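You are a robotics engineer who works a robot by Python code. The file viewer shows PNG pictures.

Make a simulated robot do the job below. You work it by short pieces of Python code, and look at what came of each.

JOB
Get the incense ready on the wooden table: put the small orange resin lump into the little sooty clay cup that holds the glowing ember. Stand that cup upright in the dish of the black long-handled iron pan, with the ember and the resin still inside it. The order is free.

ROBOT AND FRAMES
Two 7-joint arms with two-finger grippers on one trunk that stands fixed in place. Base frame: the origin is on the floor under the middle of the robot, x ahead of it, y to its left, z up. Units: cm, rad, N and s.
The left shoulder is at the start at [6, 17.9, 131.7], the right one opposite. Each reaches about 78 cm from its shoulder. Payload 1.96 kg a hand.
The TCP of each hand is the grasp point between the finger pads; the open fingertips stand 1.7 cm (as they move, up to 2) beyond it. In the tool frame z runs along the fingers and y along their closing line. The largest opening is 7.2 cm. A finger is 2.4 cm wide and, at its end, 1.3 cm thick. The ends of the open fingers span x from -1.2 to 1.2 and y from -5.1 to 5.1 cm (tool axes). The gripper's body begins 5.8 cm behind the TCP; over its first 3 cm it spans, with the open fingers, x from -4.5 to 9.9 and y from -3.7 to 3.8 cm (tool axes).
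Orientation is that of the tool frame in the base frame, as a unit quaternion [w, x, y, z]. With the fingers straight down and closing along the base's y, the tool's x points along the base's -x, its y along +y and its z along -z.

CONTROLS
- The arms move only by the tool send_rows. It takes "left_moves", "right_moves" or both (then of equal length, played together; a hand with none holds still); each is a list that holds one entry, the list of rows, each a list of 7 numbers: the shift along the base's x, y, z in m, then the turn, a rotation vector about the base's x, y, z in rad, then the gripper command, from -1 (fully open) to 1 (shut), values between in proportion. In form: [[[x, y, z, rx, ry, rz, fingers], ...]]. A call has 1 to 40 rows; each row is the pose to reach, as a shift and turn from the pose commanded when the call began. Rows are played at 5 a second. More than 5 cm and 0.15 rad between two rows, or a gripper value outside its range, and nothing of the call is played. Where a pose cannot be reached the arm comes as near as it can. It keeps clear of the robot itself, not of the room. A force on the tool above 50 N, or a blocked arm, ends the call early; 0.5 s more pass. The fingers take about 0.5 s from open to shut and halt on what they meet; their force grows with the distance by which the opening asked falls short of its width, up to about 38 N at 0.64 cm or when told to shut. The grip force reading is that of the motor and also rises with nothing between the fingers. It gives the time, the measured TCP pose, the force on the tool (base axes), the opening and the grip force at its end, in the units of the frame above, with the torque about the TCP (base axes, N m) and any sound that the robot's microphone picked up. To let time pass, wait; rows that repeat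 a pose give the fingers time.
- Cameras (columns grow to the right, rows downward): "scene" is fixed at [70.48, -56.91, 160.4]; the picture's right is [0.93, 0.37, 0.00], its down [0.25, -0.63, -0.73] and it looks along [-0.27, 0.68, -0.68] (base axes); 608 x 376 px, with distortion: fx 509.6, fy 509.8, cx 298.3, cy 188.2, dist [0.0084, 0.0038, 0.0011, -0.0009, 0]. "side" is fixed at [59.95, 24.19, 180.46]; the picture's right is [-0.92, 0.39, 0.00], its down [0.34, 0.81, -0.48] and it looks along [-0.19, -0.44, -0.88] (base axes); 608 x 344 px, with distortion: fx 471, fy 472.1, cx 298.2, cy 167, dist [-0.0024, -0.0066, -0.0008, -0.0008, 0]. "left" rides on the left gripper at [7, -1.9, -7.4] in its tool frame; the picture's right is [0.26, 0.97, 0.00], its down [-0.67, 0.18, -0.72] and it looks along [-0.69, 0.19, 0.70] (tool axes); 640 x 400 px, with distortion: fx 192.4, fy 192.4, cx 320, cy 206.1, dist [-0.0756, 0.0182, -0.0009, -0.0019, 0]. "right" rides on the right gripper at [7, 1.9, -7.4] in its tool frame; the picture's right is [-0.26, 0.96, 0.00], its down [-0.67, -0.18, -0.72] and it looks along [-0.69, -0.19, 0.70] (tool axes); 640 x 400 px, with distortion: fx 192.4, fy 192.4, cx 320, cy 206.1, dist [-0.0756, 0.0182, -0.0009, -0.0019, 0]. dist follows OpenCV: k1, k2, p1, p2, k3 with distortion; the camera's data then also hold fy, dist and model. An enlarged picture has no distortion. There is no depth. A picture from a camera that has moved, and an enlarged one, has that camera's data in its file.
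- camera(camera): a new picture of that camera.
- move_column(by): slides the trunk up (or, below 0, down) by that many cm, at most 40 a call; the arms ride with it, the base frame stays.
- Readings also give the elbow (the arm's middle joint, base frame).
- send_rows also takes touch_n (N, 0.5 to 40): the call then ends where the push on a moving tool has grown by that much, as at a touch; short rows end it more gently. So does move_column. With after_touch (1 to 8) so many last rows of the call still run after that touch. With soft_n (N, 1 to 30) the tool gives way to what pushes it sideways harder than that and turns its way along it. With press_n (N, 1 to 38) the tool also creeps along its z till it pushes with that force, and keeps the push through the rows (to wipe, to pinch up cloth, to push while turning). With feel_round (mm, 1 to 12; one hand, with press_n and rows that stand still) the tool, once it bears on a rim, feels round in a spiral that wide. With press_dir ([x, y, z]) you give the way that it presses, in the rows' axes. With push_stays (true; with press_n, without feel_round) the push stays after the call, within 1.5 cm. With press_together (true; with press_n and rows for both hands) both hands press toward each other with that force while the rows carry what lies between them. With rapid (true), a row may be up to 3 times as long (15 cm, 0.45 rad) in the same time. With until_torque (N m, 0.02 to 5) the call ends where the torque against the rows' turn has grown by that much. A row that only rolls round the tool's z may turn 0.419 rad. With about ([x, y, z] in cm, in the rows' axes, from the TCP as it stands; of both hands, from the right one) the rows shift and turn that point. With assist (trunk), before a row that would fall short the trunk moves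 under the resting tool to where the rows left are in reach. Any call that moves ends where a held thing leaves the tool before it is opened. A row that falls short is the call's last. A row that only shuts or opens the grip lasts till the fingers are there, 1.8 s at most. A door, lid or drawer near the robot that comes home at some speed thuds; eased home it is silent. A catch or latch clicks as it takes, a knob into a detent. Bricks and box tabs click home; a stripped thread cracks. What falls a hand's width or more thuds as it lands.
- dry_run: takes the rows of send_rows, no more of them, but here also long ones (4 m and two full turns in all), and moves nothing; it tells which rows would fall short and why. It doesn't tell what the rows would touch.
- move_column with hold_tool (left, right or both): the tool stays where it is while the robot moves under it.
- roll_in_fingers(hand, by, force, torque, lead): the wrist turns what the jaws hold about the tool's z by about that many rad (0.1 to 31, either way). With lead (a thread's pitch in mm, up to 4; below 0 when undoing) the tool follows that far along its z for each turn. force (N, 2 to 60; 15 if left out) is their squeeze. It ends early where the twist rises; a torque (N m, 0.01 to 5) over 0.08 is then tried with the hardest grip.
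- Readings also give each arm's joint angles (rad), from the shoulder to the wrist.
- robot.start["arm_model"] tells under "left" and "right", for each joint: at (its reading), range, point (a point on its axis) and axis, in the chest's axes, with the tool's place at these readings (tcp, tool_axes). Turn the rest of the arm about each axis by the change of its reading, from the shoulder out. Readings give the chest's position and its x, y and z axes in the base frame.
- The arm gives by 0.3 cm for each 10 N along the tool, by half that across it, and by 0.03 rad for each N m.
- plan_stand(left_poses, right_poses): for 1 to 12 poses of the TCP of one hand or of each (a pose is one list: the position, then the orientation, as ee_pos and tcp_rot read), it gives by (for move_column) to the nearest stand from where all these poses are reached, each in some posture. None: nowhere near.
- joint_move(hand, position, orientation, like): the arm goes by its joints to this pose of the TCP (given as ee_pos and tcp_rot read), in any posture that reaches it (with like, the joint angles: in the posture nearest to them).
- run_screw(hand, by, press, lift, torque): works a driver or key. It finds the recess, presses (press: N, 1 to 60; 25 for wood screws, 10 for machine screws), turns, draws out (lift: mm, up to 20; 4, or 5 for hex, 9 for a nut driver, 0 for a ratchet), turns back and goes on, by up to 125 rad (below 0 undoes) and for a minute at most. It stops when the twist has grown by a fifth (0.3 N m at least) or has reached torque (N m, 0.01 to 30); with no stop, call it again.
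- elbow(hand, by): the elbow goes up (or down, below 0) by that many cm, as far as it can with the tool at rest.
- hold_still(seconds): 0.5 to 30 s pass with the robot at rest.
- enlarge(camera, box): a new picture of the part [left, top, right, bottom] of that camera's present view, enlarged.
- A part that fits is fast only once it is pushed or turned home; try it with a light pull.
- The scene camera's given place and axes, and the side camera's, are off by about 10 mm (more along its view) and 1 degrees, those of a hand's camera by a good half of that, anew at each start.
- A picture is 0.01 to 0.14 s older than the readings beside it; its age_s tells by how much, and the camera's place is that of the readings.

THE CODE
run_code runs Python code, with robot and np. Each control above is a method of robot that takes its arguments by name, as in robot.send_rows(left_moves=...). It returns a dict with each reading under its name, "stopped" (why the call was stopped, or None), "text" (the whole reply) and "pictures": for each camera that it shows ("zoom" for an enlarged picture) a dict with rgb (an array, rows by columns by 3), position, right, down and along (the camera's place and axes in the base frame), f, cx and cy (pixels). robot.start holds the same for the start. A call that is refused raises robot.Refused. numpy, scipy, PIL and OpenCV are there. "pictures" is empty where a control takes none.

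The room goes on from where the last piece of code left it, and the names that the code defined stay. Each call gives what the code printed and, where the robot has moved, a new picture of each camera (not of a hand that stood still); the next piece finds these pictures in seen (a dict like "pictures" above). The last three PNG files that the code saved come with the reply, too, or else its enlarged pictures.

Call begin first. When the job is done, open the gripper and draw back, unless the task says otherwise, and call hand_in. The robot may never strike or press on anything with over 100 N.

Request:
begin()

```text
The code runs in /workdir/runs/start0.
time_s: 0.0
left_ee_pos: [38.04, 13.24, 120.78]
left_tcp_rot: [-0.001, 0.0, 1.0, 0.0]
left_force: [-0.5, 0.8, -0.8]
left_ft_torque: [-0.02, -0.01, 0.0]
left_grip_width: 7.18
left_finger_force: 0.0
left_joint angles: [-0.037, 0.12, 0.108, 2.187, -0.017, 0.834, 0.155]
left_elbow: [12.51, 16.98, 158.06]
right_ee_pos: [34.72, -20.57, 124.1]
right_tcp_rot: [-0.001, 0.0, 1.0, 0.001]
right_force: [0.6, 0.0, -0.6]
right_ft_torque: [-0.03, 0.01, -0.04]
right_grip_width: 7.19
right_finger_force: 0.1
right_joint angles: [0.003, -0.077, -0.087, 2.285, -0.009, 0.934, -0.086]
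right_elbow: [7.13, -18.24, 158.84]
trunk travel left (down, up): [-86.2, 12.8]
chest position: [0.07, 0.05, 131.56]
chest axes: [[1.0, -0.0002, -0.0011], [0.0002, 1.0, 0.0001], [0.0011, -0.0001, 1.0]]
at 0 s; pictures: scene, right, left, side
```

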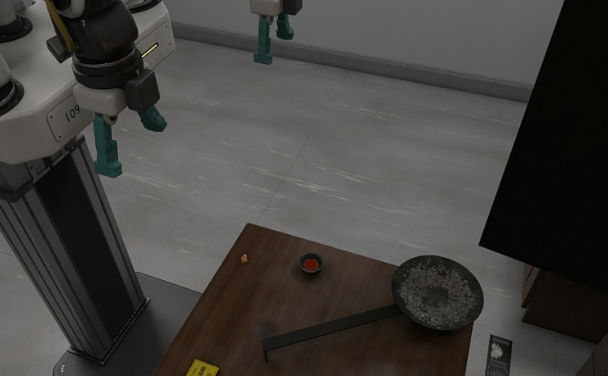

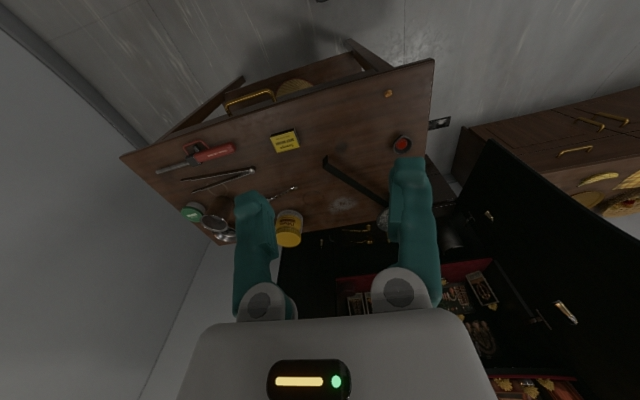

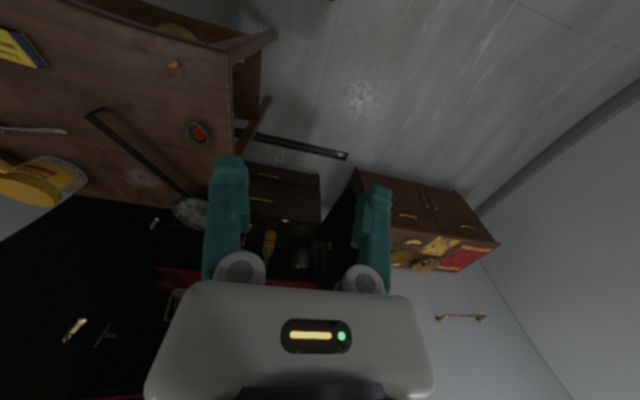

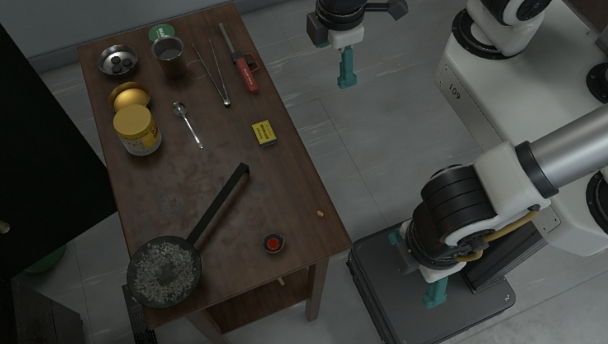

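```python
import cv2
from PIL import Image
print(robot.start.keys())
print({k:(v if k!='rgb' else v.shape) for k,v in robot.start['pictures']['scene'].items()})
print(robot.start['arm_model'])
a=robot.enlarge(camera='scene',box=[220,220,340,300])
b=robot.enlarge(camera='side',box=[230,190,350,270])
c=robot.enlarge(camera='scene',box=[250,230,500,376])
```

```text
dict_keys(['stopped', 'text', 'time_s', 'left_ee_pos', 'left_tcp_rot', 'left_force', 'left_ft_torque', 'left_grip_width', 'left_finger_force', 'left_joint angles', 'left_elbow', 'right_ee_pos', 'right_tcp_rot', 'right_force', 'right_ft_torque', 'right_grip_width', 'right_finger_force', 'right_joint angles', 'right_elbow', 'trunk travel left (down, up)', 'chest position', 'chest axes', 'pictures', 'arm_model'])
{'position': array([ 70.48, -56.91, 160.4 ]), 'right': array([0.9294, 0.369 , 0.    ]), 'down': array([ 0.2518, -0.6343, -0.7309]), 'along': array([-0.2697,  0.6794, -0.6824]), 'f': 509.6, 'cx': 298.3, 'cy': 188.2, 'fy': 509.8, 'dist': array([ 0.0084,  0.0038,  0.0011, -0.0009,  0.    ]), 'model': 'radial', 'age_s': 0.032, 'rgb': (376, 608, 3)}
{'left': {'at': [-0.03683, 0.1206, 0.10804, 2.1869, -0.01745, 0.83497, 0.15551], 'range': [[-2.25147, 2.25147], [-0.31416, 2.70526], [-2.56563, 2.56563], [0.03491, 2.56563], [-2.86234, 2.86234], [-2.00713, 0.95993], [-3.00197, 3.00197]], 'point': [[5.87, 17.87, -9.96], [5.86, 17.87, 0.04], [6.82, 17.84, 8.08], [12.47, 17.26, 26.43], [22.11, 15.81, 22.28], [37.71, 13.36, 8.01], [37.72, 13.36, 1.01]], 'axis': [[-0.0011, 0.0001, 1.0], [0.0367, 0.9993, -0.0001], [-0.1191, 0.0043, -0.9929], [0.1435, 0.9896, -0.013], [-0.733, 0.1151, 0.6705], [0.1551, 0.9879, 0.0], [-0.001, 0.0002, 1.0]], 'slides': [False, False, False, False, False, False, False], 'tcp': [37.73, 13.35,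 -10.79], 'tool_axes': [[-1.0, 0.0002, -0.001], [0.0002, 1.0, -0.0002], [0.001, -0.0002, -1.0]]}, 'right': {'at': [0.00314, -0.07714, -0.08762, 2.28481, -0.00838, 0.93375, -0.085], 'range': [[-2.25147, 2.25147], [-0.31416, 2.70526], [-2.56563, 2.56563], [0.03491, 2.56563], [-2.86234, 2.86234], [-2.00713, 0.95993], [-3.00197, 3.00197]], 'point': [[5.87, -17.84, -9.95], [5.86, -17.84, 0.05], [5.22, -17.83, 8.12], [7.18, -18.14, 27.23], [17.25, -19.03, 24.06], [34.31, -20.49, 11.41], [34.32, -20.5, 4.41]], 'axis': [[0.0011, -0.0001, -1.0], [0.0032, 1.0, -0.0001], [-0.0782, 0.0004, 0.9969], [0.0904, 0.9959, 0.0067], [0.8016, -0.0687, -0.5939], [0.0854, 0.9963, 0.0], [0.0011, -0.0001, -1.0]], 'slides': [False, False, False, False, False, False, False], 'tcp': [34.33, -20.5, -7.39], 'tool_axes': [[-1.0, 0.0005, -0.0011], [0.0005, 1.0, -0.0001], [0.0011, -0.0001, -1.0]]}}
at 0 s; pictures: 002_zoom.png, 003_zoom.png, 004_zoom.png
```

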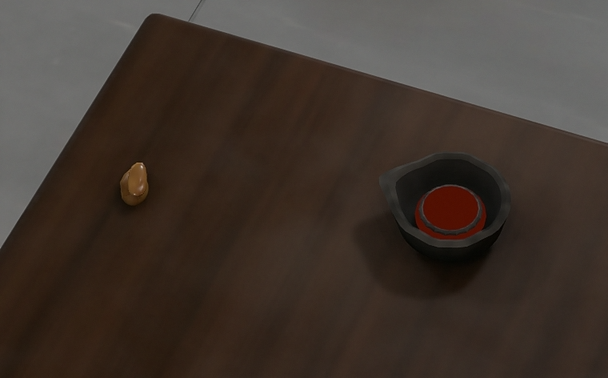

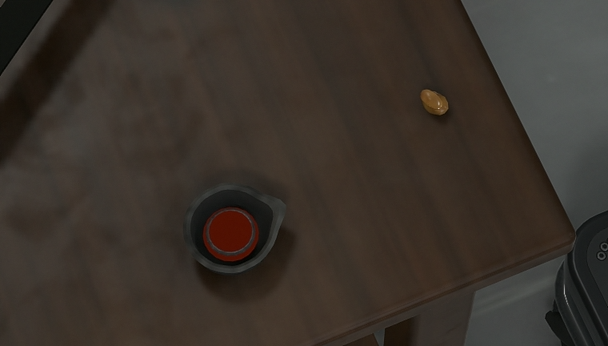

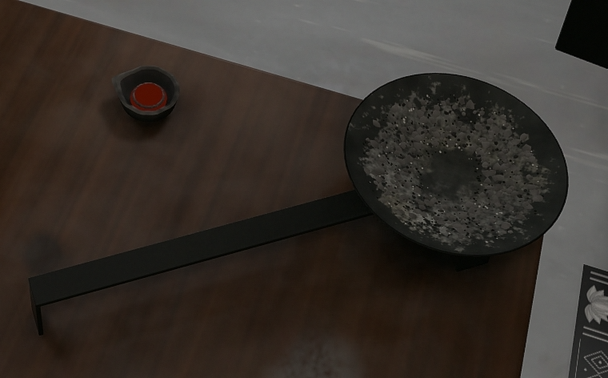

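```python
from scipy.spatial.transform import Rotation as R
def ray(p,u,v):
    fy=p.get('fy',p['f'])
    K=np.array([[p['f'],0,p['cx']],[0,fy,p['cy']],[0,0,1.]])
    d=p.get('dist',None)
    if d is None: d=np.zeros(5)
    x=cv2.undistortPointsIter(np.array([[[u,v]]],float),K,np.array(d,float),None,None,(3,100,1e-9))[0,0]
    r=np.array(p['right'])*x[0]+np.array(p['down'])*x[1]+np.array(p['along'])
    return np.array(p['position'],float), r/np.linalg.norm(r)
def tri(obs):
    A=np.zeros((3,3));b=np.zeros(3);rs=[]
    for p,u,v in obs:
        o,r=ray(p,u,v);M=np.eye(3)-np.outer(r,r);A+=M;b+=M@o;rs.append((o,M))
    X=np.linalg.solve(A,b)
    return X,[float(np.round(np.linalg.norm(M@(X-o)),2)) for o,M in rs]
def onz(p,u,v,z):
    o,r=ray(p,u,v);return o+r*(z-o[2])/r[2]
def proj(p,X):
    X=np.atleast_2d(np.array(X,float))-np.array(p['position'])
    c=np.stack([X@np.array(p['right']),X@np.array(p['down']),X@np.array(p['along'])],1)
    K=np.array([[p['f'],0,p['cx']],[0,p.get('fy',p['f']),p['cy']],[0,0,1.]])
    d=p.get('dist',None)
    if d is None: d=np.zeros(5)
    return cv2.projectPoints(c,np.zeros(3),np.zeros(3),K,np.array(d,float))[0][:,0]
np.set_printoptions(precision=2,suppress=True)
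S=robot.start['pictures']
za,zb,zc=a['pictures']['zoom'],b['pictures']['zoom'],c['pictures']['zoom']
print({k:v for k,v in za.items() if k!='rgb'})
print('resin',tri([(za,134,186),(zb,434,102)]))
print('ember',tri([(za,450,208),(zb,232,231)]))
print('spout',tri([(za,379,178),(zb,286,204)]))
print('corner',tri([(za,152,13),(zb,576,243)]))
print('pan',tri([(S['scene'],437,292),(S['side'],164,272)]))
print('hend',tri([(S['scene'],263,340),(S['side'],245,166)]))
print('resin4',tri([(za,134,186),(zb,434,102),(S['right'],388,93),(S['left'],173,64)]))
print('ember4',tri([(za,450,208),(zb,232,231),(S['right'],402,144),(S['left'],198,133)]))
```

```text
{'position': array([ 70.48, -56.91, 160.4 ]), 'right': array([0.93, 0.37, 0.  ]), 'down': array([ 0.25, -0.63, -0.73]), 'along': array([-0.27,  0.68, -0.68]), 'f': 2407.2, 'cx': 390.2, 'cy': -149.9, 'age_s': 0.032}
resin (array([41.25, -8.46, 91.51]), [0.06, 0.06])
ember (array([52.51, -5.9 , 92.49]), [0.02, 0.02])
spout (array([49.82, -5.96, 93.02]), [0.0, 0.0])
corner (array([37.87,  0.15, 90.79]), [0.15, 0.15])
pan (array([73.04, -7.11, 96.8 ]), [0.06, 0.06])
hend (array([ 51.79, -23.  ,  94.87]), [0.18, 0.18])
resin4 (array([41.22, -8.91, 92.04]), [0.21, 0.64, 0.6, 0.82])
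ember4 (array([52.29, -6.38, 92.7 ]), [0.41, 0.55, 0.54, 0.83])
at 0 s; pictures: none, as the robot has not moved
```

```python
st={'last':robot.start}
def q2R(q): return R.from_quat([q[1],q[2],q[3],q[0]])
def R2q(r):
    x=r.as_quat(); return [float(x[3]),float(x[0]),float(x[1]),float(x[2])]
def upd(r):
    if 'right_ee_pos' in r: st['last']=r
    return r
def pose(h='right'):
    l=st['last']; return np.array(l[h+'_ee_pos'],float), q2R(l[h+'_tcp_rot'])
R0=q2R([0,0,1,0])
def ori(yaw=0,tilt=0,roll=0):
    # tilt>0: fingers point forward (along heading); roll: about tool z
    return R.from_euler('z',yaw,degrees=True)*R.from_euler('y',-tilt,degrees=True)*R0*R.from_euler('z',roll,degrees=True)
grip={'right':-1.0,'left':-1.0}
def mkrows(p,rot=None,g=None,h='right',step=2.0,astep=0.08,hold=1,smooth=True):
    p0,r0=pose(h)
    d=np.array(p,float)-p0
    rv=np.zeros(3) if rot is None else (rot*r0.inv()).as_rotvec()
    if g is None: g=grip[h]
    k=1.5 if smooth else 1
    n=int(max(1,np.ceil(k*np.linalg.norm(d)/step),np.ceil(k*np.linalg.norm(rv)/astep)))
    n=min(n,40-hold)
    rows=[]
    for i in range(1,n+1):
        t=i/n
        if smooth: t=t*t*(3-2*t)
        rows.append([*map(float,d*t/100),*map(float,rv*t),float(g)])
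    return rows+[rows[-1]]*hold
def show(r,h='right'):
    print('t',r.get('time_s'),'stopped',r.get('stopped'),'pos',r[h+'_ee_pos'],'q',r[h+'_tcp_rot'],'F',r[h+'_force'],'w',r[h+'_grip_width'],'ff',r[h+'_finger_force'],'j',r[h+'_joint angles'])
    for line in r['text'].split('\n'):
        if any(k in line.lower() for k in ['sound','short','heard','microph','stop']): print('  !',line)
def go(p,rot=None,g=None,h='right',step=2.5,astep=0.1,hold=1,smooth=True,**kw):
    rows=mkrows(p,rot,g,h,step,astep,hold,smooth)
    r=upd(robot.send_rows(**{h+'_moves':[rows]},**kw))
    if g is not None: grip[h]=g
    show(r,h); return r
for roll in (0,180):
  for tilt in (20,30,35,40,45,55):
    for yaw in (0,10):
        r=robot.plan_stand(right_poses=[[73,-7,97]+R2q(ori(yaw,tilt,roll)),[52.5,-6,92.5]+R2q(ori(yaw,tilt,roll))])
        print(roll,tilt,yaw,r['text'])
r=go([41.2,-10,104],ori())
print(r['text'])
```

```text
0 20 0 by: None
0 20 10 by: None
0 30 0 by: None
0 30 10 by: None
0 35 0 by: None
0 35 10 by: None
0 40 0 by: None
0 40 10 by: None
0 45 0 by: -20.0
0 45 10 by: -20.0
0 55 0 by: -20.0
0 55 10 by: -20.0
180 20 0 by: None
180 20 10 by: None
180 30 0 by: None
180 30 10 by: None
180 35 0 by: None
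180 35 10 by: None
180 40 0 by: None
180 40 10 by: None
180 45 0 by: -20.0
180 45 10 by: -20.0
180 55 0 by: -20.0
180 55 10 by: -20.0
t 4.0 stopped None pos [41.07, -9.83, 104.15] q [-0.001, 0.0, 1.0, 0.001] F [1.2, -0.5, -0.4] w 7.19 ff 0.1 j [-0.227, 0.696, -0.002, 2.03, 0.003, 0.415, 0.223]
time_s: 4.0
left_ee_pos: [37.95, 13.33, 120.74]
left_tcp_rot: [-0.001, 0.0, 1.0, 0.0]
left_force: [0.3, -0.2, -0.3]
left_ft_torque: [0.0, -0.03, 0.04]
left_grip_width: 7.18
left_finger_force: 0.0
left_joint angles: [-0.037, 0.117, 0.108, 2.189, -0.017, 0.836, 0.154]
left_elbow: [12.95, 17.14, 158.12]
right_ee_pos: [41.07, -9.83, 104.15]
right_tcp_rot: [-0.001, 0.0, 1.0, 0.001]
right_force: [1.2, -0.5, -0.4]
right_ft_torque: [-0.01, -0.01, -0.03]
right_grip_width: 7.19
right_finger_force: 0.1
right_joint angles: [-0.227, 0.696, -0.002, 2.03, 0.003, 0.415, 0.223]
right_elbow: [25.13, -13.48, 150.01]
right joints allow a turn about the tool's z of: [3.665, -4.189]
trunk travel left (down, up): [-86.2, 12.8]
chest position: [0.25, 0.07, 131.58]
chest axes: [[1.0, 0.0, -0.0016], [0.0, 1.0, -0.0002], [0.0016, 0.0002, 1.0]]
at 4 s; pictures: scene, right, side
```

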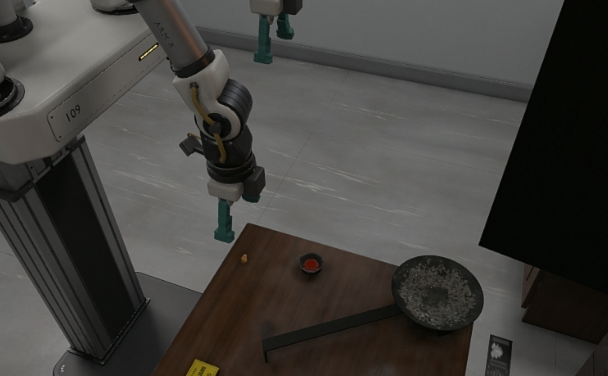

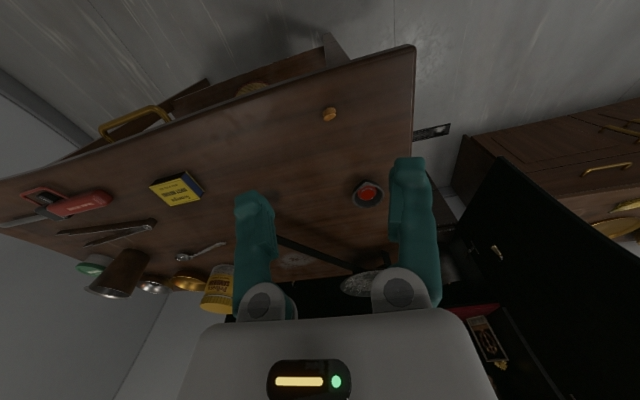

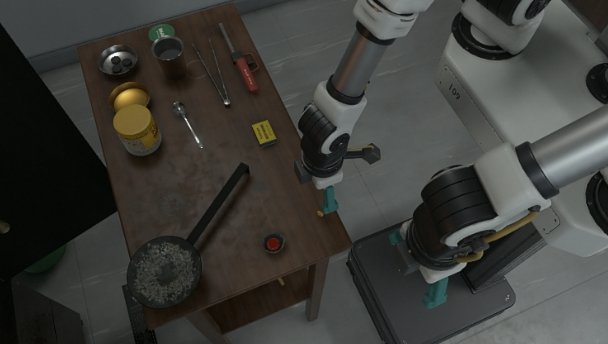

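```python
H1=seen['right']
print({k:v for k,v in H1.items() if k!='rgb'})
h1a=robot.enlarge(camera='right',box=[290,89,370,139])['pictures']['zoom']
h1b=robot.enlarge(camera='right',box=[328,168,408,218])['pictures']['zoom']
h1c=robot.enlarge(camera='right',box=[270,220,420,314])['pictures']['zoom']
print({k:v for k,v in h1a.items() if k!='rgb'},h1a['rgb'].shape)
```

```text
{'position': array([ 33.87,  -7.9 , 111.43]), 'right': array([0.26, 0.96, 0.  ]), 'down': array([ 0.67, -0.18,  0.72]), 'along': array([ 0.69, -0.19, -0.7 ]), 'f': 192.4, 'cx': 320.0, 'cy': 206.1, 'fy': 192.4, 'dist': array([-0.08,  0.02, -0.  , -0.  ,  0.  ]), 'model': 'radial', 'age_s': 0.042}
{'position': array([ 33.87,  -7.9 , 111.43]), 'right': array([0.26, 0.96, 0.  ]), 'down': array([ 0.67, -0.18,  0.72]), 'along': array([ 0.69, -0.19, -0.7 ]), 'f': 1438.4, 'cx': 240.9, 'cy': 902.9, 'age_s': 0.042} (397, 640, 3)
at 4 s; pictures: 031_zoom.png, 032_zoom.png, 033_zoom.png
```

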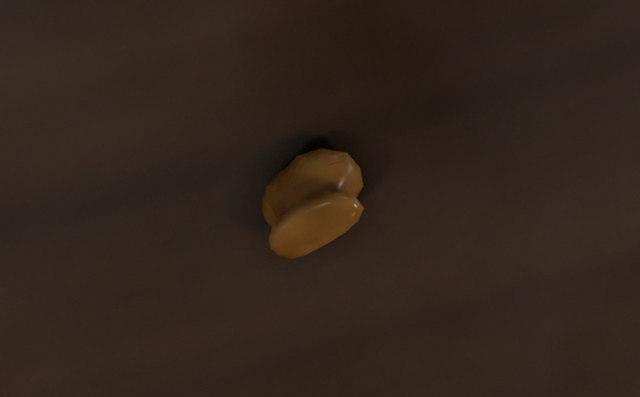

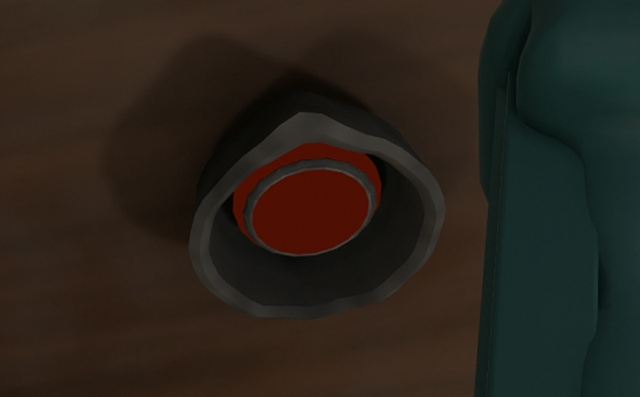

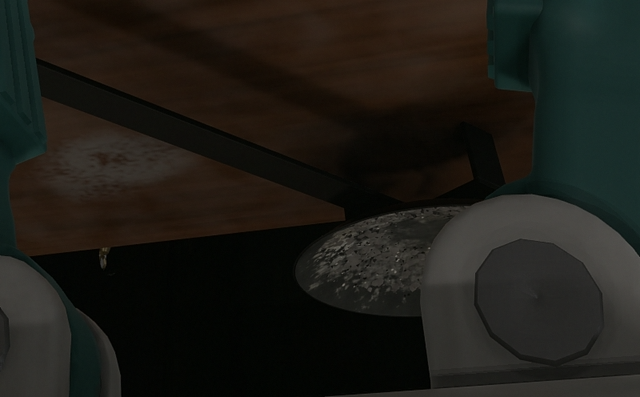

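```python
views=[]
def snap(name,pts,half=32):
    r=robot.camera(camera='right'); p=r['pictures']['right']
    v={'name':name,'full':p,'pose':pose(),'z':{}}
    for k,X in pts.items():
        u=proj(p,X)[0]
        box=[int(u[0]-half*1.6),int(u[1]-half),int(u[0]+half*1.6),int(u[1]+half)]
        if box[0]<0 or box[1]<0 or box[2]>640 or box[3]>400: continue
        v['z'][k]=robot.enlarge(camera='right',box=box)['pictures']['zoom']
    views.append(v); return v
P={'resin':[41.2,-8.7,91.7],'ember':[52.4,-6.1,92.5]}
snap('a',P)
go([43,-9,101],ori(yaw=55)); snap('b',P)
go([44,-6,101],ori(yaw=-50)); snap('c',P)
go([48,-7,102],ori(yaw=0)); snap('d',P)
go([40,-8.5,98.5],ori(yaw=0)); snap('e',P)
def sheet(ims,name,cols=3,w=420):
    ims=[cv2.resize(np.ascontiguousarray(i),(w,int(w*0.625))) for i in ims]
    while len(ims)%cols: ims.append(np.zeros_like(ims[0]))
    Image.fromarray(np.vstack([np.hstack(ims[i:i+cols]) for i in range(0,len(ims),cols)])).save(name)
sheet([v['z']['resin']['rgb'] for v in views if 'resin' in v['z']],'s1.png')
sheet([v['z']['ember']['rgb'] for v in views if 'ember' in v['z']],'s2.png')
sheet([v['full']['rgb'] for v in views],'s3.png')
```

```text
t 7.3 stopped None pos [42.89, -9.18, 100.93] q [0.0, -0.459, 0.888, 0.001] F [-0.1, 0.6, -0.2] w 7.19 ff 0.2 j [-0.066, 0.841, 0.185, 1.909, -0.339, 0.419, -0.454]
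t 13.5 stopped None pos [43.94, -5.94, 100.96] q [-0.002, 0.423, 0.906, -0.004] F [-0.2, -0.1, 0.3] w 7.19 ff 0.2 j [-0.476, 0.88, -0.194, 1.82, 0.323, 0.478, 0.932]
t 16.6 stopped None pos [47.99, -7.1, 101.98] q [0.001, -0.002, 1.0, 0.0] F [0.1, 0.1, 0.5] w 7.19 ff 0.1 j [-0.267, 0.909, -0.017, 1.665, 0.024, 0.564, 0.232]
t 18.2 stopped None pos [40.13, -8.22, 98.57] q [0.002, -0.001, 1.0, 0.0] F [0.4, -0.1, -0.6] w 7.19 ff 0.1 j [-0.288, 0.864, -0.014, 1.983, 0.033, 0.29, 0.246]
at 18 s; pictures: scene, right, side, s1.png, s2.png, s3.png
```

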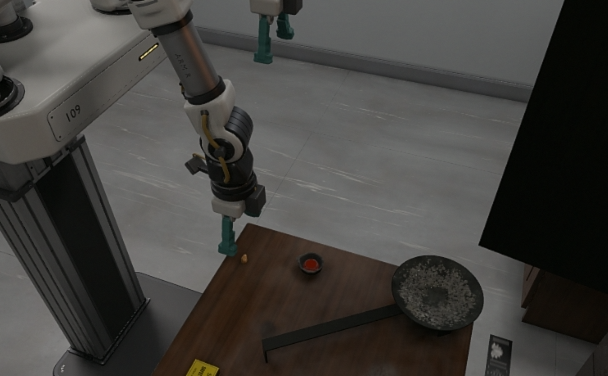

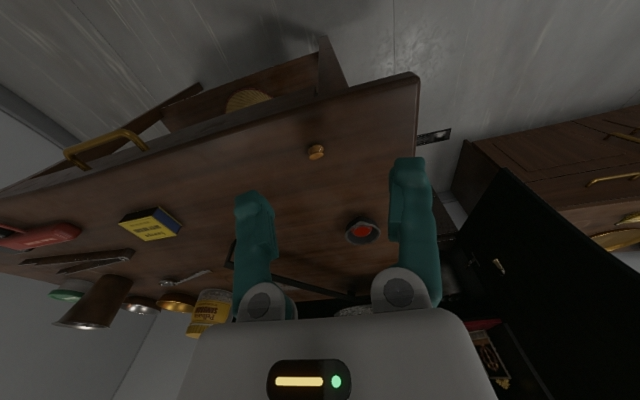

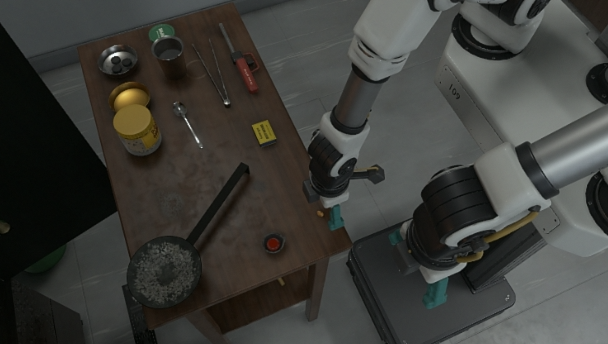

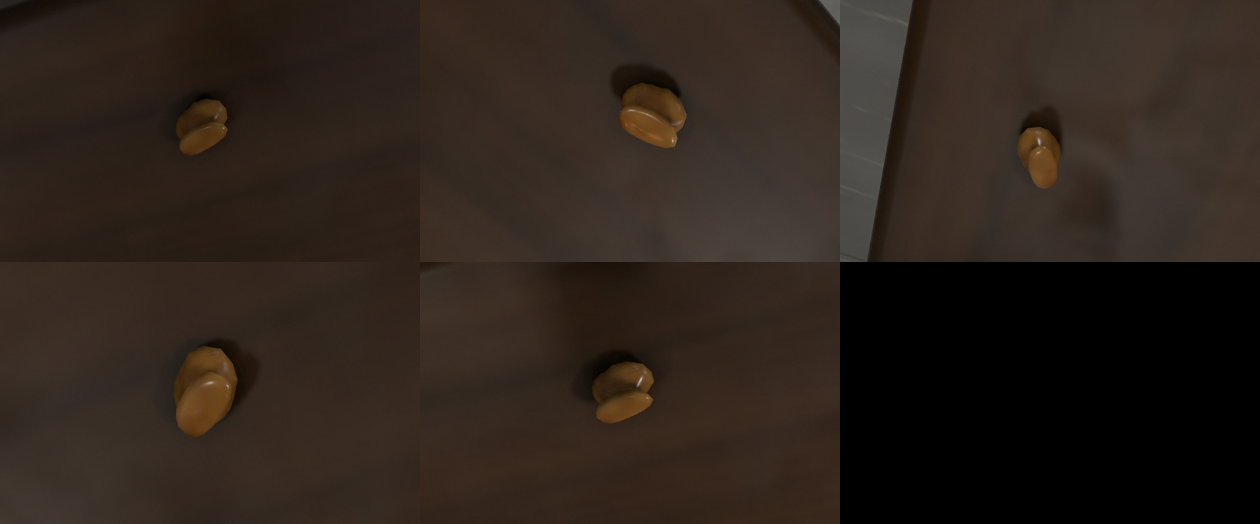

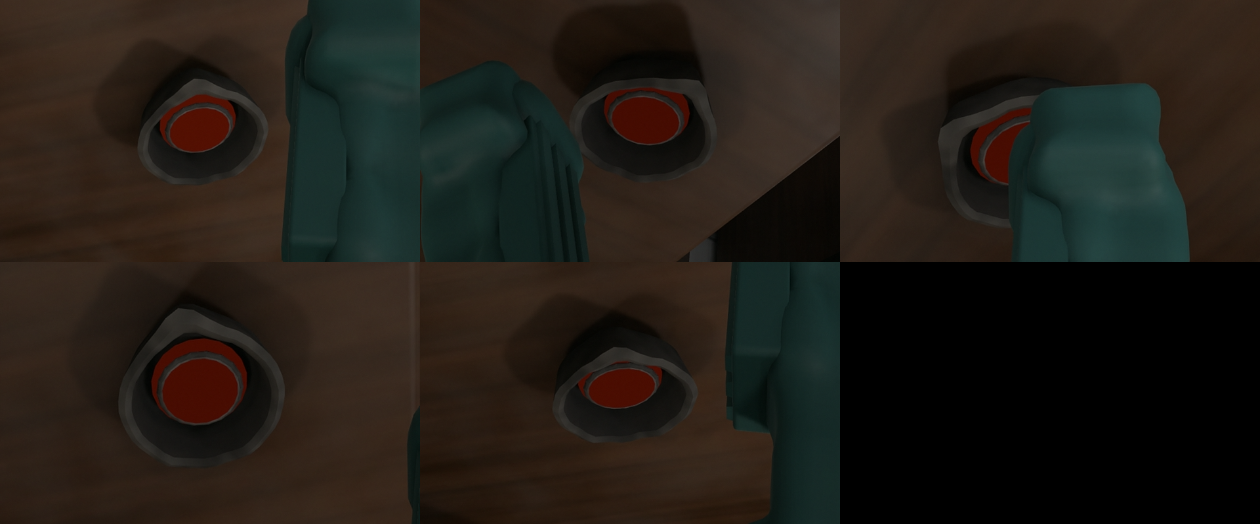

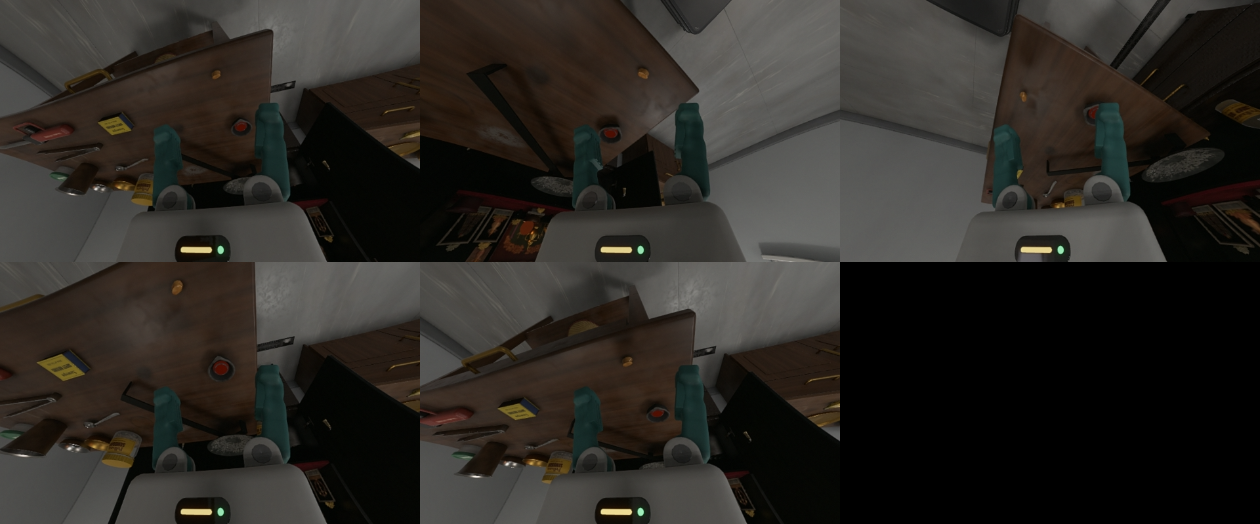

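```python
from scipy.optimize import least_squares
from scipy import ndimage as ndi
def resin_mask(im):
    f=im.astype(float); r,g,b=f[...,0],f[...,1],f[...,2]
    m=(r-b>42)&(g>0.45*r)&(r>60)
    m=ndi.binary_fill_holes(ndi.binary_closing(m,iterations=2))
    l,n=ndi.label(m)
    if n==0: return None
    return l==(np.argmax(np.bincount(l.ravel())[1:])+1)
def ember_top(im):
    f=im.astype(float); r,g,b=f[...,0],f[...,1],f[...,2]
    m=(r>50)&(g<0.33*r)
    m=ndi.binary_opening(m,iterations=2)
    l,n=ndi.label(m)
    m=l==(np.argmax(np.bincount(l.ravel())[1:])+1)
    c=max(cv2.findContours(m.astype(np.uint8),cv2.RETR_EXTERNAL,cv2.CHAIN_APPROX_NONE)[0],key=len)
    return cv2.fitEllipse(c)
obs=[]
for v in views:
    z=v['z']['resin'];m=resin_mask(z['rgb']);yy,xx=np.nonzero(m)
    obs.append(('resin',v,z,xx.mean(),yy.mean()));print(v['name'],'resin',xx.mean(),yy.mean(),m.sum())
    if v['name']!='c':
        z=v['z']['ember'];e=ember_top(z['rgb']);print(e)
        obs.append(('ember',v,z,e[0][0],e[0][1]))
for k in P: print(k,tri([(z,u,w) for kk,v,z,u,w in obs if kk==k]))
def corr(p,ps,x):
    pos,rot=ps
    dR=rot*R.from_rotvec(x[3:6])*rot.inv()
    q=dict(p);q['position']=np.array(p['position'])+rot.apply(x[:3])
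    for k in('right','down','along'): q[k]=dR.apply(p[k])
    return q
def res(x):
    out=[]
    for k,v,z,u,w in obs:
        X=x[6:9] if k=='resin' else x[9:12]
        o,r=ray(corr(z,v['pose'],x),u,w)
        e=np.cross(X-o,r); out+=list(e/0.05)
    return np.array(out+list(x[:3]/0.35)+list(x[3:6]/0.007))
s=least_squares(res,np.r_[np.zeros(6),P['resin'],P['ember']])
print(s.x[:3],np.degrees(s.x[3:6]),s.x[6:9],s.x[9:12],np.sqrt(np.diag(np.linalg.inv(s.jac.T@s.jac))),np.round(s.fun*0.05,2))
camx=s.x[:6].copy()
```

```text
a resin 313.6324812967581 196.1147132169576 3208
((303.5969543457031, 196.48292541503906), (61.471309661865234, 89.95709228515625), 76.00159454345703)
b resin 354.2116664306952 175.24621265751097 7063
((342.99969482421875, 182.13690185546875), (68.0997314453125, 100.9325942993164), 98.08621215820312)
c resin 304.35032139577595 235.5376492194674 4356
d resin 310.89686468646863 194.2630981848185 9696
((304.4858093261719, 195.0543975830078), (94.73382568359375, 113.61042022705078), 79.24034118652344)
e resin 316.681704828837 200.66424846973476 4411
((307.0121154785156, 190.943603515625), (55.65119171142578, 99.28813171386719), 82.18378448486328)
resin (array([40.83, -8.77, 92.23]), [0.02, 0.37, 0.25, 0.2, 0.1])
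ember (array([51.8 , -6.29, 92.73]), [0.09, 0.24, 0.16, 0.01])
[ 0.34 -0.29 -0.04] [-0.07  0.08  0.23] [40.6  -9.08 91.9 ] [51.81 -6.65 92.46] [0.11 0.11 0.35 0.   0.01 0.   0.04 0.04 0.36 0.09 0.06 0.38] [ 0.02 -0.    0.01 -0.02  0.02 -0.01 -0.06  0.03 -0.   -0.01  0.02  0.
 -0.01  0.06 -0.04 -0.01 -0.06  0.01  0.01 -0.01  0.01  0.04 -0.04  0.03
  0.01 -0.02  0.01  0.05 -0.04 -0.01 -0.01  0.01  0.03]
at 18 s; pictures: none, as the robot has not moved
```

```python
g=np.mgrid[39:42.2:0.05,-10.7:-7.5:0.05,90.4:93.4:0.05].reshape(3,-1).T
ok=np.ones(len(g),bool)
for v in views:
    z=corr(v['z']['resin'],v['pose'],camx);m=ndi.binary_dilation(resin_mask(z['rgb']),iterations=3)
    u=np.round(proj(z,g)).astype(int)
    ins=(u[:,0]>=0)&(u[:,0]<m.shape[1])&(u[:,1]>=0)&(u[:,1]<m.shape[0])
    ok&=ins; ok[ins]&=m[u[ins,1],u[ins,0]]
G=g[ok];print(G.min(0),G.max(0),G.mean(0))
for zz in np.arange(90.8,93,0.2):
    q=G[abs(G[:,2]-zz)<0.03][:,:2]
    if len(q)>5:
        w,V=np.linalg.eigh(np.cov(q.T));print(round(zz,1),q.mean(0),4*np.sqrt(w),np.degrees(np.arctan2(V[1,1],V[0,1]))%180)
ims=[]
for v in views:
    if v['name'] in 'abde':
        ims.append(np.clip((v['z']['ember']['rgb']/255.)**0.6*255,0,255).astype(np.uint8))
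Image.fromarray(np.vstack([np.hstack([ims[0][:390],ims[1][:390]]),np.hstack([ims[2][:390],ims[3][:390]])])).save('s1.png')
```

```text
[40.1  -9.75 90.5 ] [41.1  -8.45 93.2 ] [40.61 -9.04 91.99]
90.8 [40.62 -9.14] [0.32 0.56] 148.46743988579772
91.0 [40.56 -9.06] [0.44 0.61] 152.18966077419114
91.2 [40.57 -9.03] [0.57 1.06] 144.09994292352428
91.4 [40.59 -9.03] [0.71 1.3 ] 141.48694031847924
91.6 [40.6  -9.01] [0.82 1.47] 135.4015205946423
91.8 [40.65 -9.03] [0.82 1.56] 125.33634981455708
92.0 [40.67 -9.08] [0.8  1.55] 120.52033581780927
92.2 [40.65 -9.09] [0.72 1.41] 115.94368302682813
92.4 [40.6  -9.07] [0.64 1.26] 110.43663114667571
92.6 [40.53 -9.02] [0.57 1.  ] 114.54633413214225
92.8 [40.48 -8.97] [0.46 0.8 ] 120.11987046759752
93.0 [40.43 -8.9 ] [0.29 0.51] 122.02442147044678
at 18 s; pictures: s1.png
```

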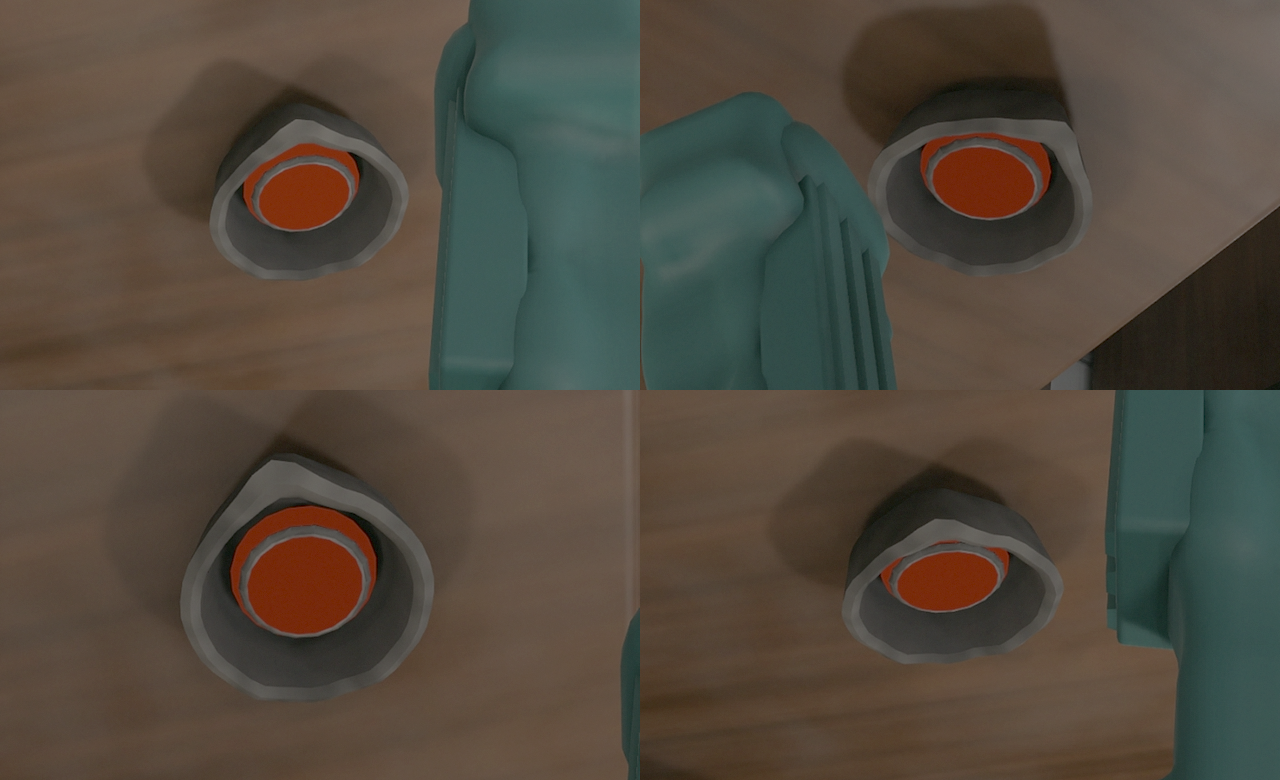

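```python
V={v['name']:v for v in views}
Z=lambda n,k='ember':corr(V[n]['z'][k],V[n]['pose'],camx)
rim={'a':[(209,225),(217,255),(265,279),(330,277),(380,255),(408,200),(395,163),(360,143),(225,183)],
'b':[(u-640,v) for u,v in [(868,185),(880,225),(930,260),(1000,274),(1060,258),(1088,215),(885,148),(930,122)]],
'd':[(u,v-390) for u,v in [(181,600),(190,645),(220,680),(265,699),(340,695),(400,665),(433,590),(422,540),(385,500),(195,550)]],
'e':[(u-640,v-390) for u,v in [(842,610),(857,644),(905,663),(985,657),(1035,635),(1062,592),(1050,563),(860,570)]]}
def fitcirc(items,x0):
    f=lambda x:[np.linalg.norm(onz(p,u,v,x[2])[:2]-x[:2])-x[3] for p,pts in items for u,v in pts]
    s=least_squares(f,x0);return s.x,np.std(s.fun)
print('cup rim',fitcirc([(Z(n),p) for n,p in rim.items()],[52,-6.6,93.3,2.1]))
print('spout',tri([(Z('a'),299,120),(Z('b'),429,126),(Z('d'),275,66),(Z('e'),300,129)]))
print('ember r',[np.linalg.norm(onz(Z('d'),247,195,92.46)-onz(Z('d'),361,190,92.46))/2,np.linalg.norm(onz(Z('d'),231,182,92.1)-onz(Z('d'),377,175,92.1))/2])
print('base',onz(Z('e'),300,100,91.2),onz(Z('b'),350,87,91.2),onz(Z('a'),298,104,91.2))
pa=robot.enlarge(camera='scene',box=[370,245,510,345])['pictures']['zoom']
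pb=robot.enlarge(camera='side',box=[90,225,240,320])['pictures']['zoom']
br=lambda im,g=0.6:np.clip((im/255.)**g*255,0,255).astype(np.uint8)
Image.fromarray(br(pa['rgb'])).save('s1.png');Image.fromarray(br(pb['rgb'])).save('s2.png')
```

```text
cup rim (array([51.77, -6.67, 93.05,  2.11]), np.float64(0.046827040584108956))
spout (array([49.05, -6.58, 93.13]), [0.04, 0.01, 0.01, 0.02])
ember r [np.float64(0.9631462101781242), np.float64(1.247176962525811)]
base [50.58 -6.44 91.2 ] [50.68 -7.38 91.2 ] [50.23 -6.43 91.2 ]
at 18 s; pictures: s1.png, s2.png
```

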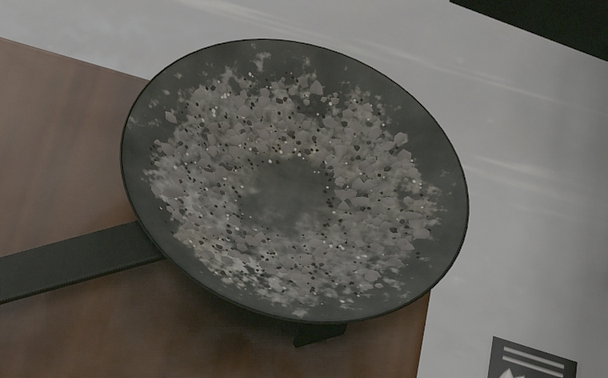

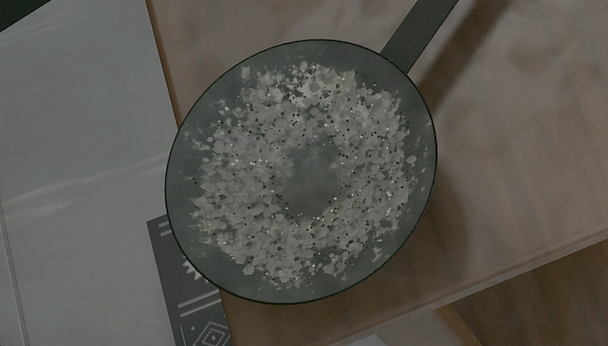

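```python
def gw(w): return float(np.clip(1-w/3.6,-1,1))
cmd={}
def gc(p=None,rot=None,g=None,h='right',step=2.5,astep=0.1,hold=1,smooth=True,quiet=False,**kw):
    # move relative to the tracked commanded pose
    p0,r0=cmd[h]
    p=p0 if p is None else np.array(p,float); rot=r0 if rot is None else rot
    d=p-p0; rv=(rot*r0.inv()).as_rotvec()
    if g is None: g=grip[h]
    k=1.5 if smooth else 1
    n=int(max(1,np.ceil(k*np.linalg.norm(d)/step),np.ceil(k*np.linalg.norm(rv)/astep))); n=min(n,40-hold)
    rows=[]
    for i in range(1,n+1):
        t=i/n
        if smooth: t=t*t*(3-2*t)
        rows.append([*map(float,d*t/100),*map(float,rv*t),float(g)])
    rows+=[rows[-1]]*hold
    r=upd(robot.send_rows(**{h+'_moves':[rows]},**kw)); grip[h]=g
    cmd[h]=(p,rot) if not r['stopped'] else pose(h)
    if not quiet: show(r,h)
    return r
cmd['right']=pose()
gc([40.62,-9.06,96.5],ori(yaw=-55),g=gw(2.6),hold=3)
def zoomat(X,half=32,cam='right',asp=1.6):
    p=robot.camera(camera=cam)['pictures'][cam]
    pc=corr(p,pose(),camx) if cam=='right' else p
    u=proj(pc,X)[0];Hh,W=p['rgb'].shape[:2]
    l=int(np.clip(u[0]-half*asp,0,W-2*half*asp));t=int(np.clip(u[1]-half,0,Hh-2*half))
    z=robot.enlarge(camera=cam,box=[l,t,int(l+2*half*asp),int(t+2*half)])['pictures']['zoom']
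    return corr(z,pose(),camx) if cam=='right' else z
def mark(z,pts,name,g=0.65):
    im=br(z['rgb'],g).copy()
    if len(pts):
        for u in proj(z,pts): cv2.drawMarker(im,(int(u[0]),int(u[1])),(255,255,0),cv2.MARKER_CROSS,8,1)
    Image.fromarray(im).save(name)
def tool(pts):
    p,r=pose();return p+r.apply(np.array(pts,float))
z=zoomat(tool([[0,0,1.8]])[0],half=55)
w=st['last']['right_grip_width']/2
mark(z,np.vstack([tool([[x,y,1.9] for x in(-1.2,1.2) for y in(-w,w)]+[[0,0,0]]),[[40.62,-9.06,91.9]]]),'s1.png')
z2=zoomat([40.6,-9,93.5],half=30,cam='scene');mark(z2,[],'s2.png')
z3=zoomat([40.6,-9,93.5],half=30,cam='side');mark(z3,[],'s3.png')
```

```text
t 21.8 stopped None pos [40.58, -9.2, 96.51] q [-0.001, 0.461, 0.888, 0.001] F [0.3, 0.7, -0.2] w 2.57 ff 0.2 j [-0.384, 0.953, -0.147, 1.932, 0.44, 0.288, 0.831]
at 22 s; pictures: scene, right, side, s1.png, s2.png, s3.png
```

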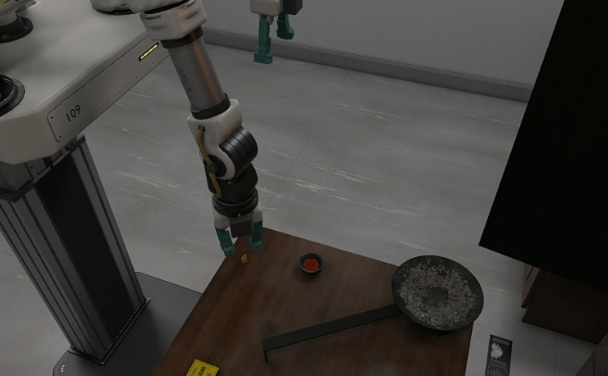

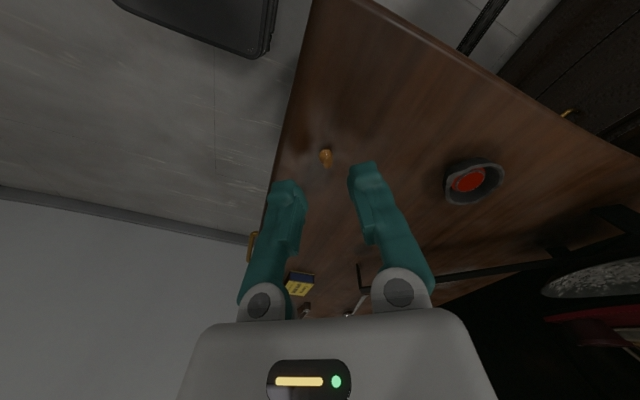

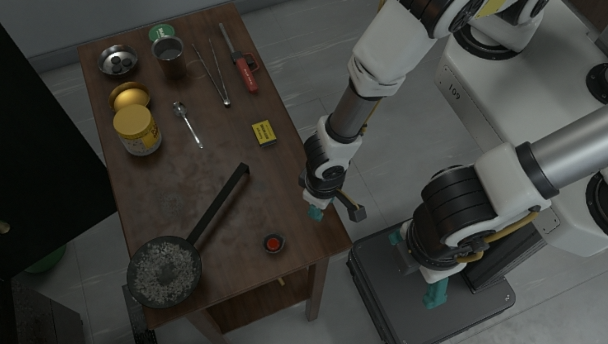

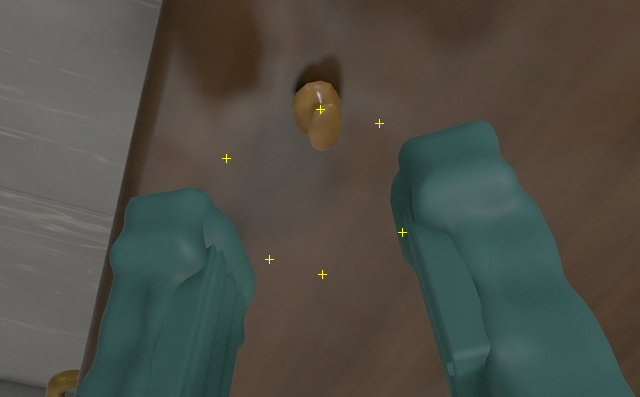

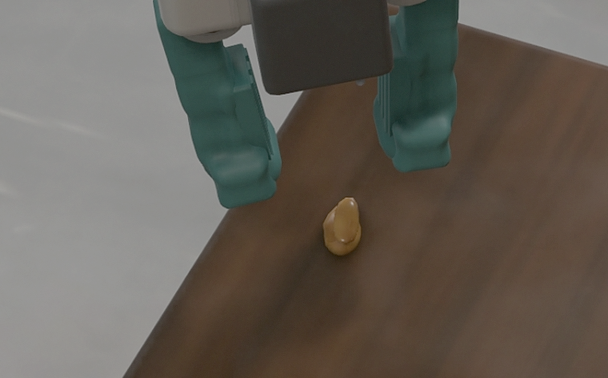

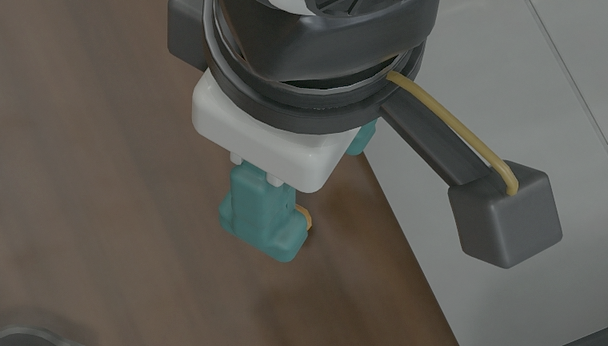

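```python
gc([40.66,-8.92,96.5],g=gw(0.0),hold=4)
z=zoomat(tool([[0,0,0.8]])[0],half=55)
mark(z,np.vstack([tool([[x,0,2.0] for x in(-1.2,0,1.2)]+[[0,0,0]]),[[40.62,-9.06,91.9]]]),'s1.png')
z2=zoomat([40.6,-8.5,94.5],half=30,cam='scene');mark(z2,tool([[0,0,2.0]]),'s2.png')
zc_closed=z;zs_closed=z2;pose_closed=pose()
gc(g=gw(2.4),hold=3)
gc([40.66,-8.92,94.2])
r=gc([40.66,-8.92,92.3],step=0.12,smooth=False,touch_n=2.0)
print(r['text'])
z2=zoomat([40.6,-8.5,92.5],half=30,cam='scene');mark(z2,[],'s3.png')
```

```text
t 22.9 stopped None pos [40.68, -9.15, 96.52] q [-0.001, 0.461, 0.888, 0.0] F [-0.1, 0.0, 0.3] w 0.0 ff 35.4 j [-0.387, 0.953, -0.148, 1.932, 0.44, 0.29, 0.834]
t 24.3 stopped None pos [40.51, -9.17, 96.44] q [-0.001, 0.46, 0.888, 0.0] F [-0.2, -0.2, 0.1] w 2.4 ff 0.1 j [-0.387, 0.955, -0.148, 1.929, 0.44, 0.29, 0.834]
t 25.3 stopped None pos [40.57, -9.08, 94.23] q [0.001, 0.461, 0.888, 0.001] F [0.6, -0.5, 0.2] w 2.4 ff 0.0 j [-0.367, 1.026, -0.122, 1.89, 0.449, 0.248, 0.824]
t 28.5 stopped stopped in row 14 (right hand): the force on the tool changed by as much as was asked; the commanded pose now lies on the row's line, as far along as the tool got pos [40.65, -9.1, 92.88] q [0.001, 0.461, 0.888, 0.001] F [0.0, 0.3, 0.1] w 2.4 ff 0.0 j [-0.356, 1.073, -0.112, 1.857, 0.452, 0.232, 0.819]
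  ! stopped in row 14 (right hand): the force on the tool changed by as much as was asked; the commanded pose now lies on the row's line, as far along as the tool got
time_s: 28.5
left_ee_pos: [37.97, 13.34, 120.74]
left_tcp_rot: [-0.001, 0.0, 1.0, 0.0]
left_force: [0.2, -0.2, 0.6]
left_ft_torque: [0.0, -0.02, 0.01]
left_grip_width: 7.18
left_finger_force: 0.1
left_joint angles: [-0.037, 0.117, 0.108, 2.189, -0.017, 0.836, 0.154]
left_elbow: [12.7, 17.06, 158.36]
right_ee_pos: [40.65, -9.1, 92.88]
right_tcp_rot: [0.001, 0.461, 0.888, 0.001]
right_force: [0.0, 0.3, 0.1]
right_ft_torque: [0.02, 0.01, 0.01]
right_grip_width: 2.4
right_finger_force: 0.0
right_joint angles: [-0.356, 1.073, -0.112, 1.857, 0.452, 0.232, 0.819]
right_elbow: [29.86, -9.73, 141.71]
right joints allow a turn about the tool's z of: [2.793, -5.236]
trunk travel left (down, up): [-86.2, 12.8]
chest position: [0.28, 0.08, 131.57]
chest axes: [[1.0, 0.0, -0.0019], [0.0, 1.0, -0.0002], [0.0019, 0.0002, 1.0]]
stopped in row 14 (right hand): the force on the tool changed by as much as was asked; the commanded pose now lies on the row's line, as far along as the tool got
at 29 s; pictures: scene, right, side, s1.png, s2.png, s3.png
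```

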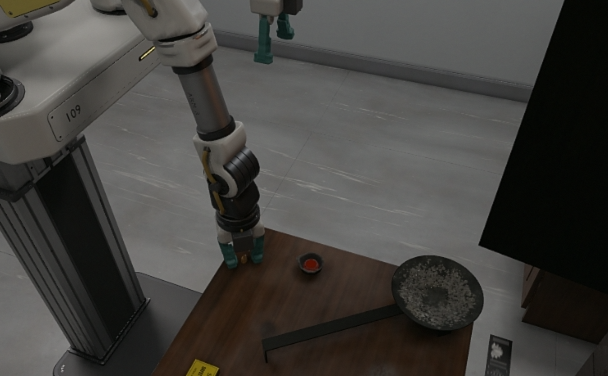

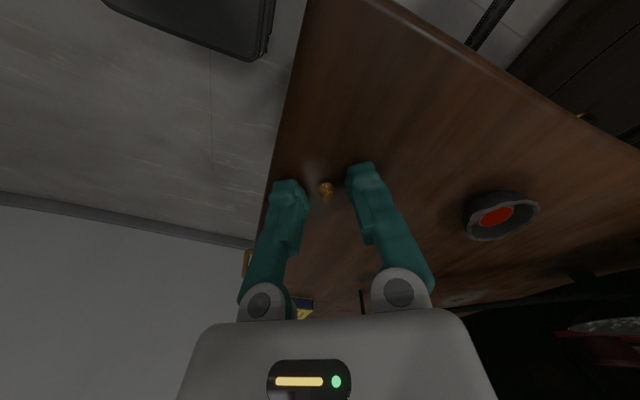

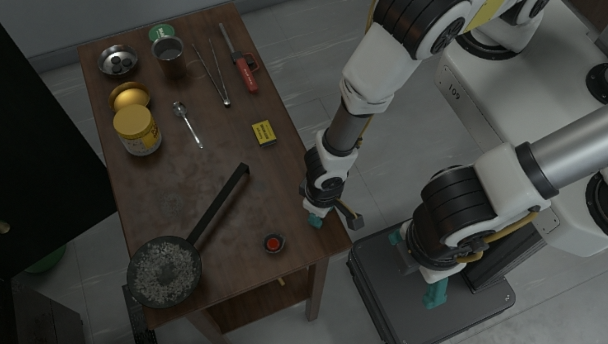

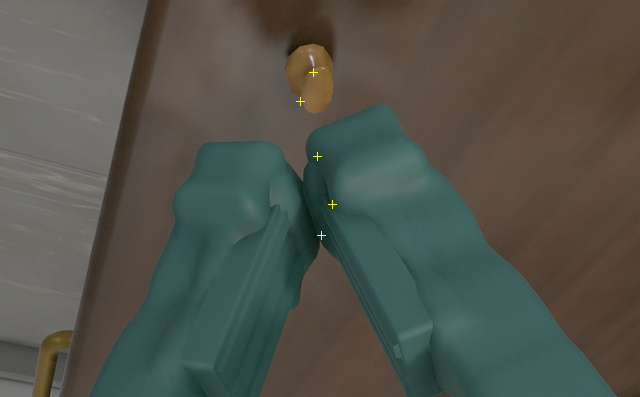

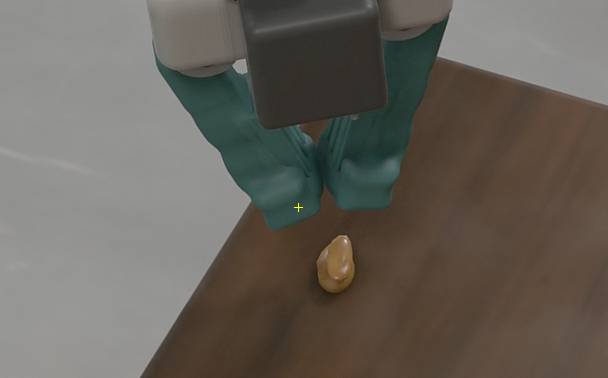

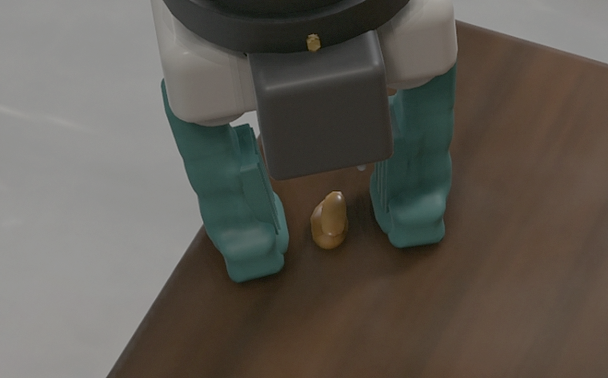

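```python
r=upd(robot.hold_still(seconds=0.6));show(r)
z=zoomat(tool([[0,0,1.2]])[0],half=36)
mark(z,np.vstack([tool([[x,0,1.2] for x in(-1.2,0,1.2)]),[[40.62,-9.06,91.9]]]),'s1.png')
m=resin_mask(z['rgb']);yy,xx=np.nonzero(m)
print(tri([(z,xx.mean(),yy.mean())]+[(corr(zz,v['pose'],camx),u,w) for kk,v,zz,u,w in obs if kk=='resin']))
z2=zoomat([40.6,-8.5,92.0],half=30,cam='side');mark(z2,[],'s2.png')
```

```text
t 29.1 stopped None pos [40.64, -9.1, 92.89] q [0.001, 0.461, 0.888, 0.001] F [-0.6, 0.7, 1.2] w 2.4 ff 0.1 j [-0.356, 1.073, -0.112, 1.857, 0.452, 0.232, 0.819]
(array([40.54, -9.09, 91.8 ]), [0.37, 0.09, 0.04, 0.06, 0.12, 0.15])
at 29 s; pictures: scene, side, s1.png, s2.png
```

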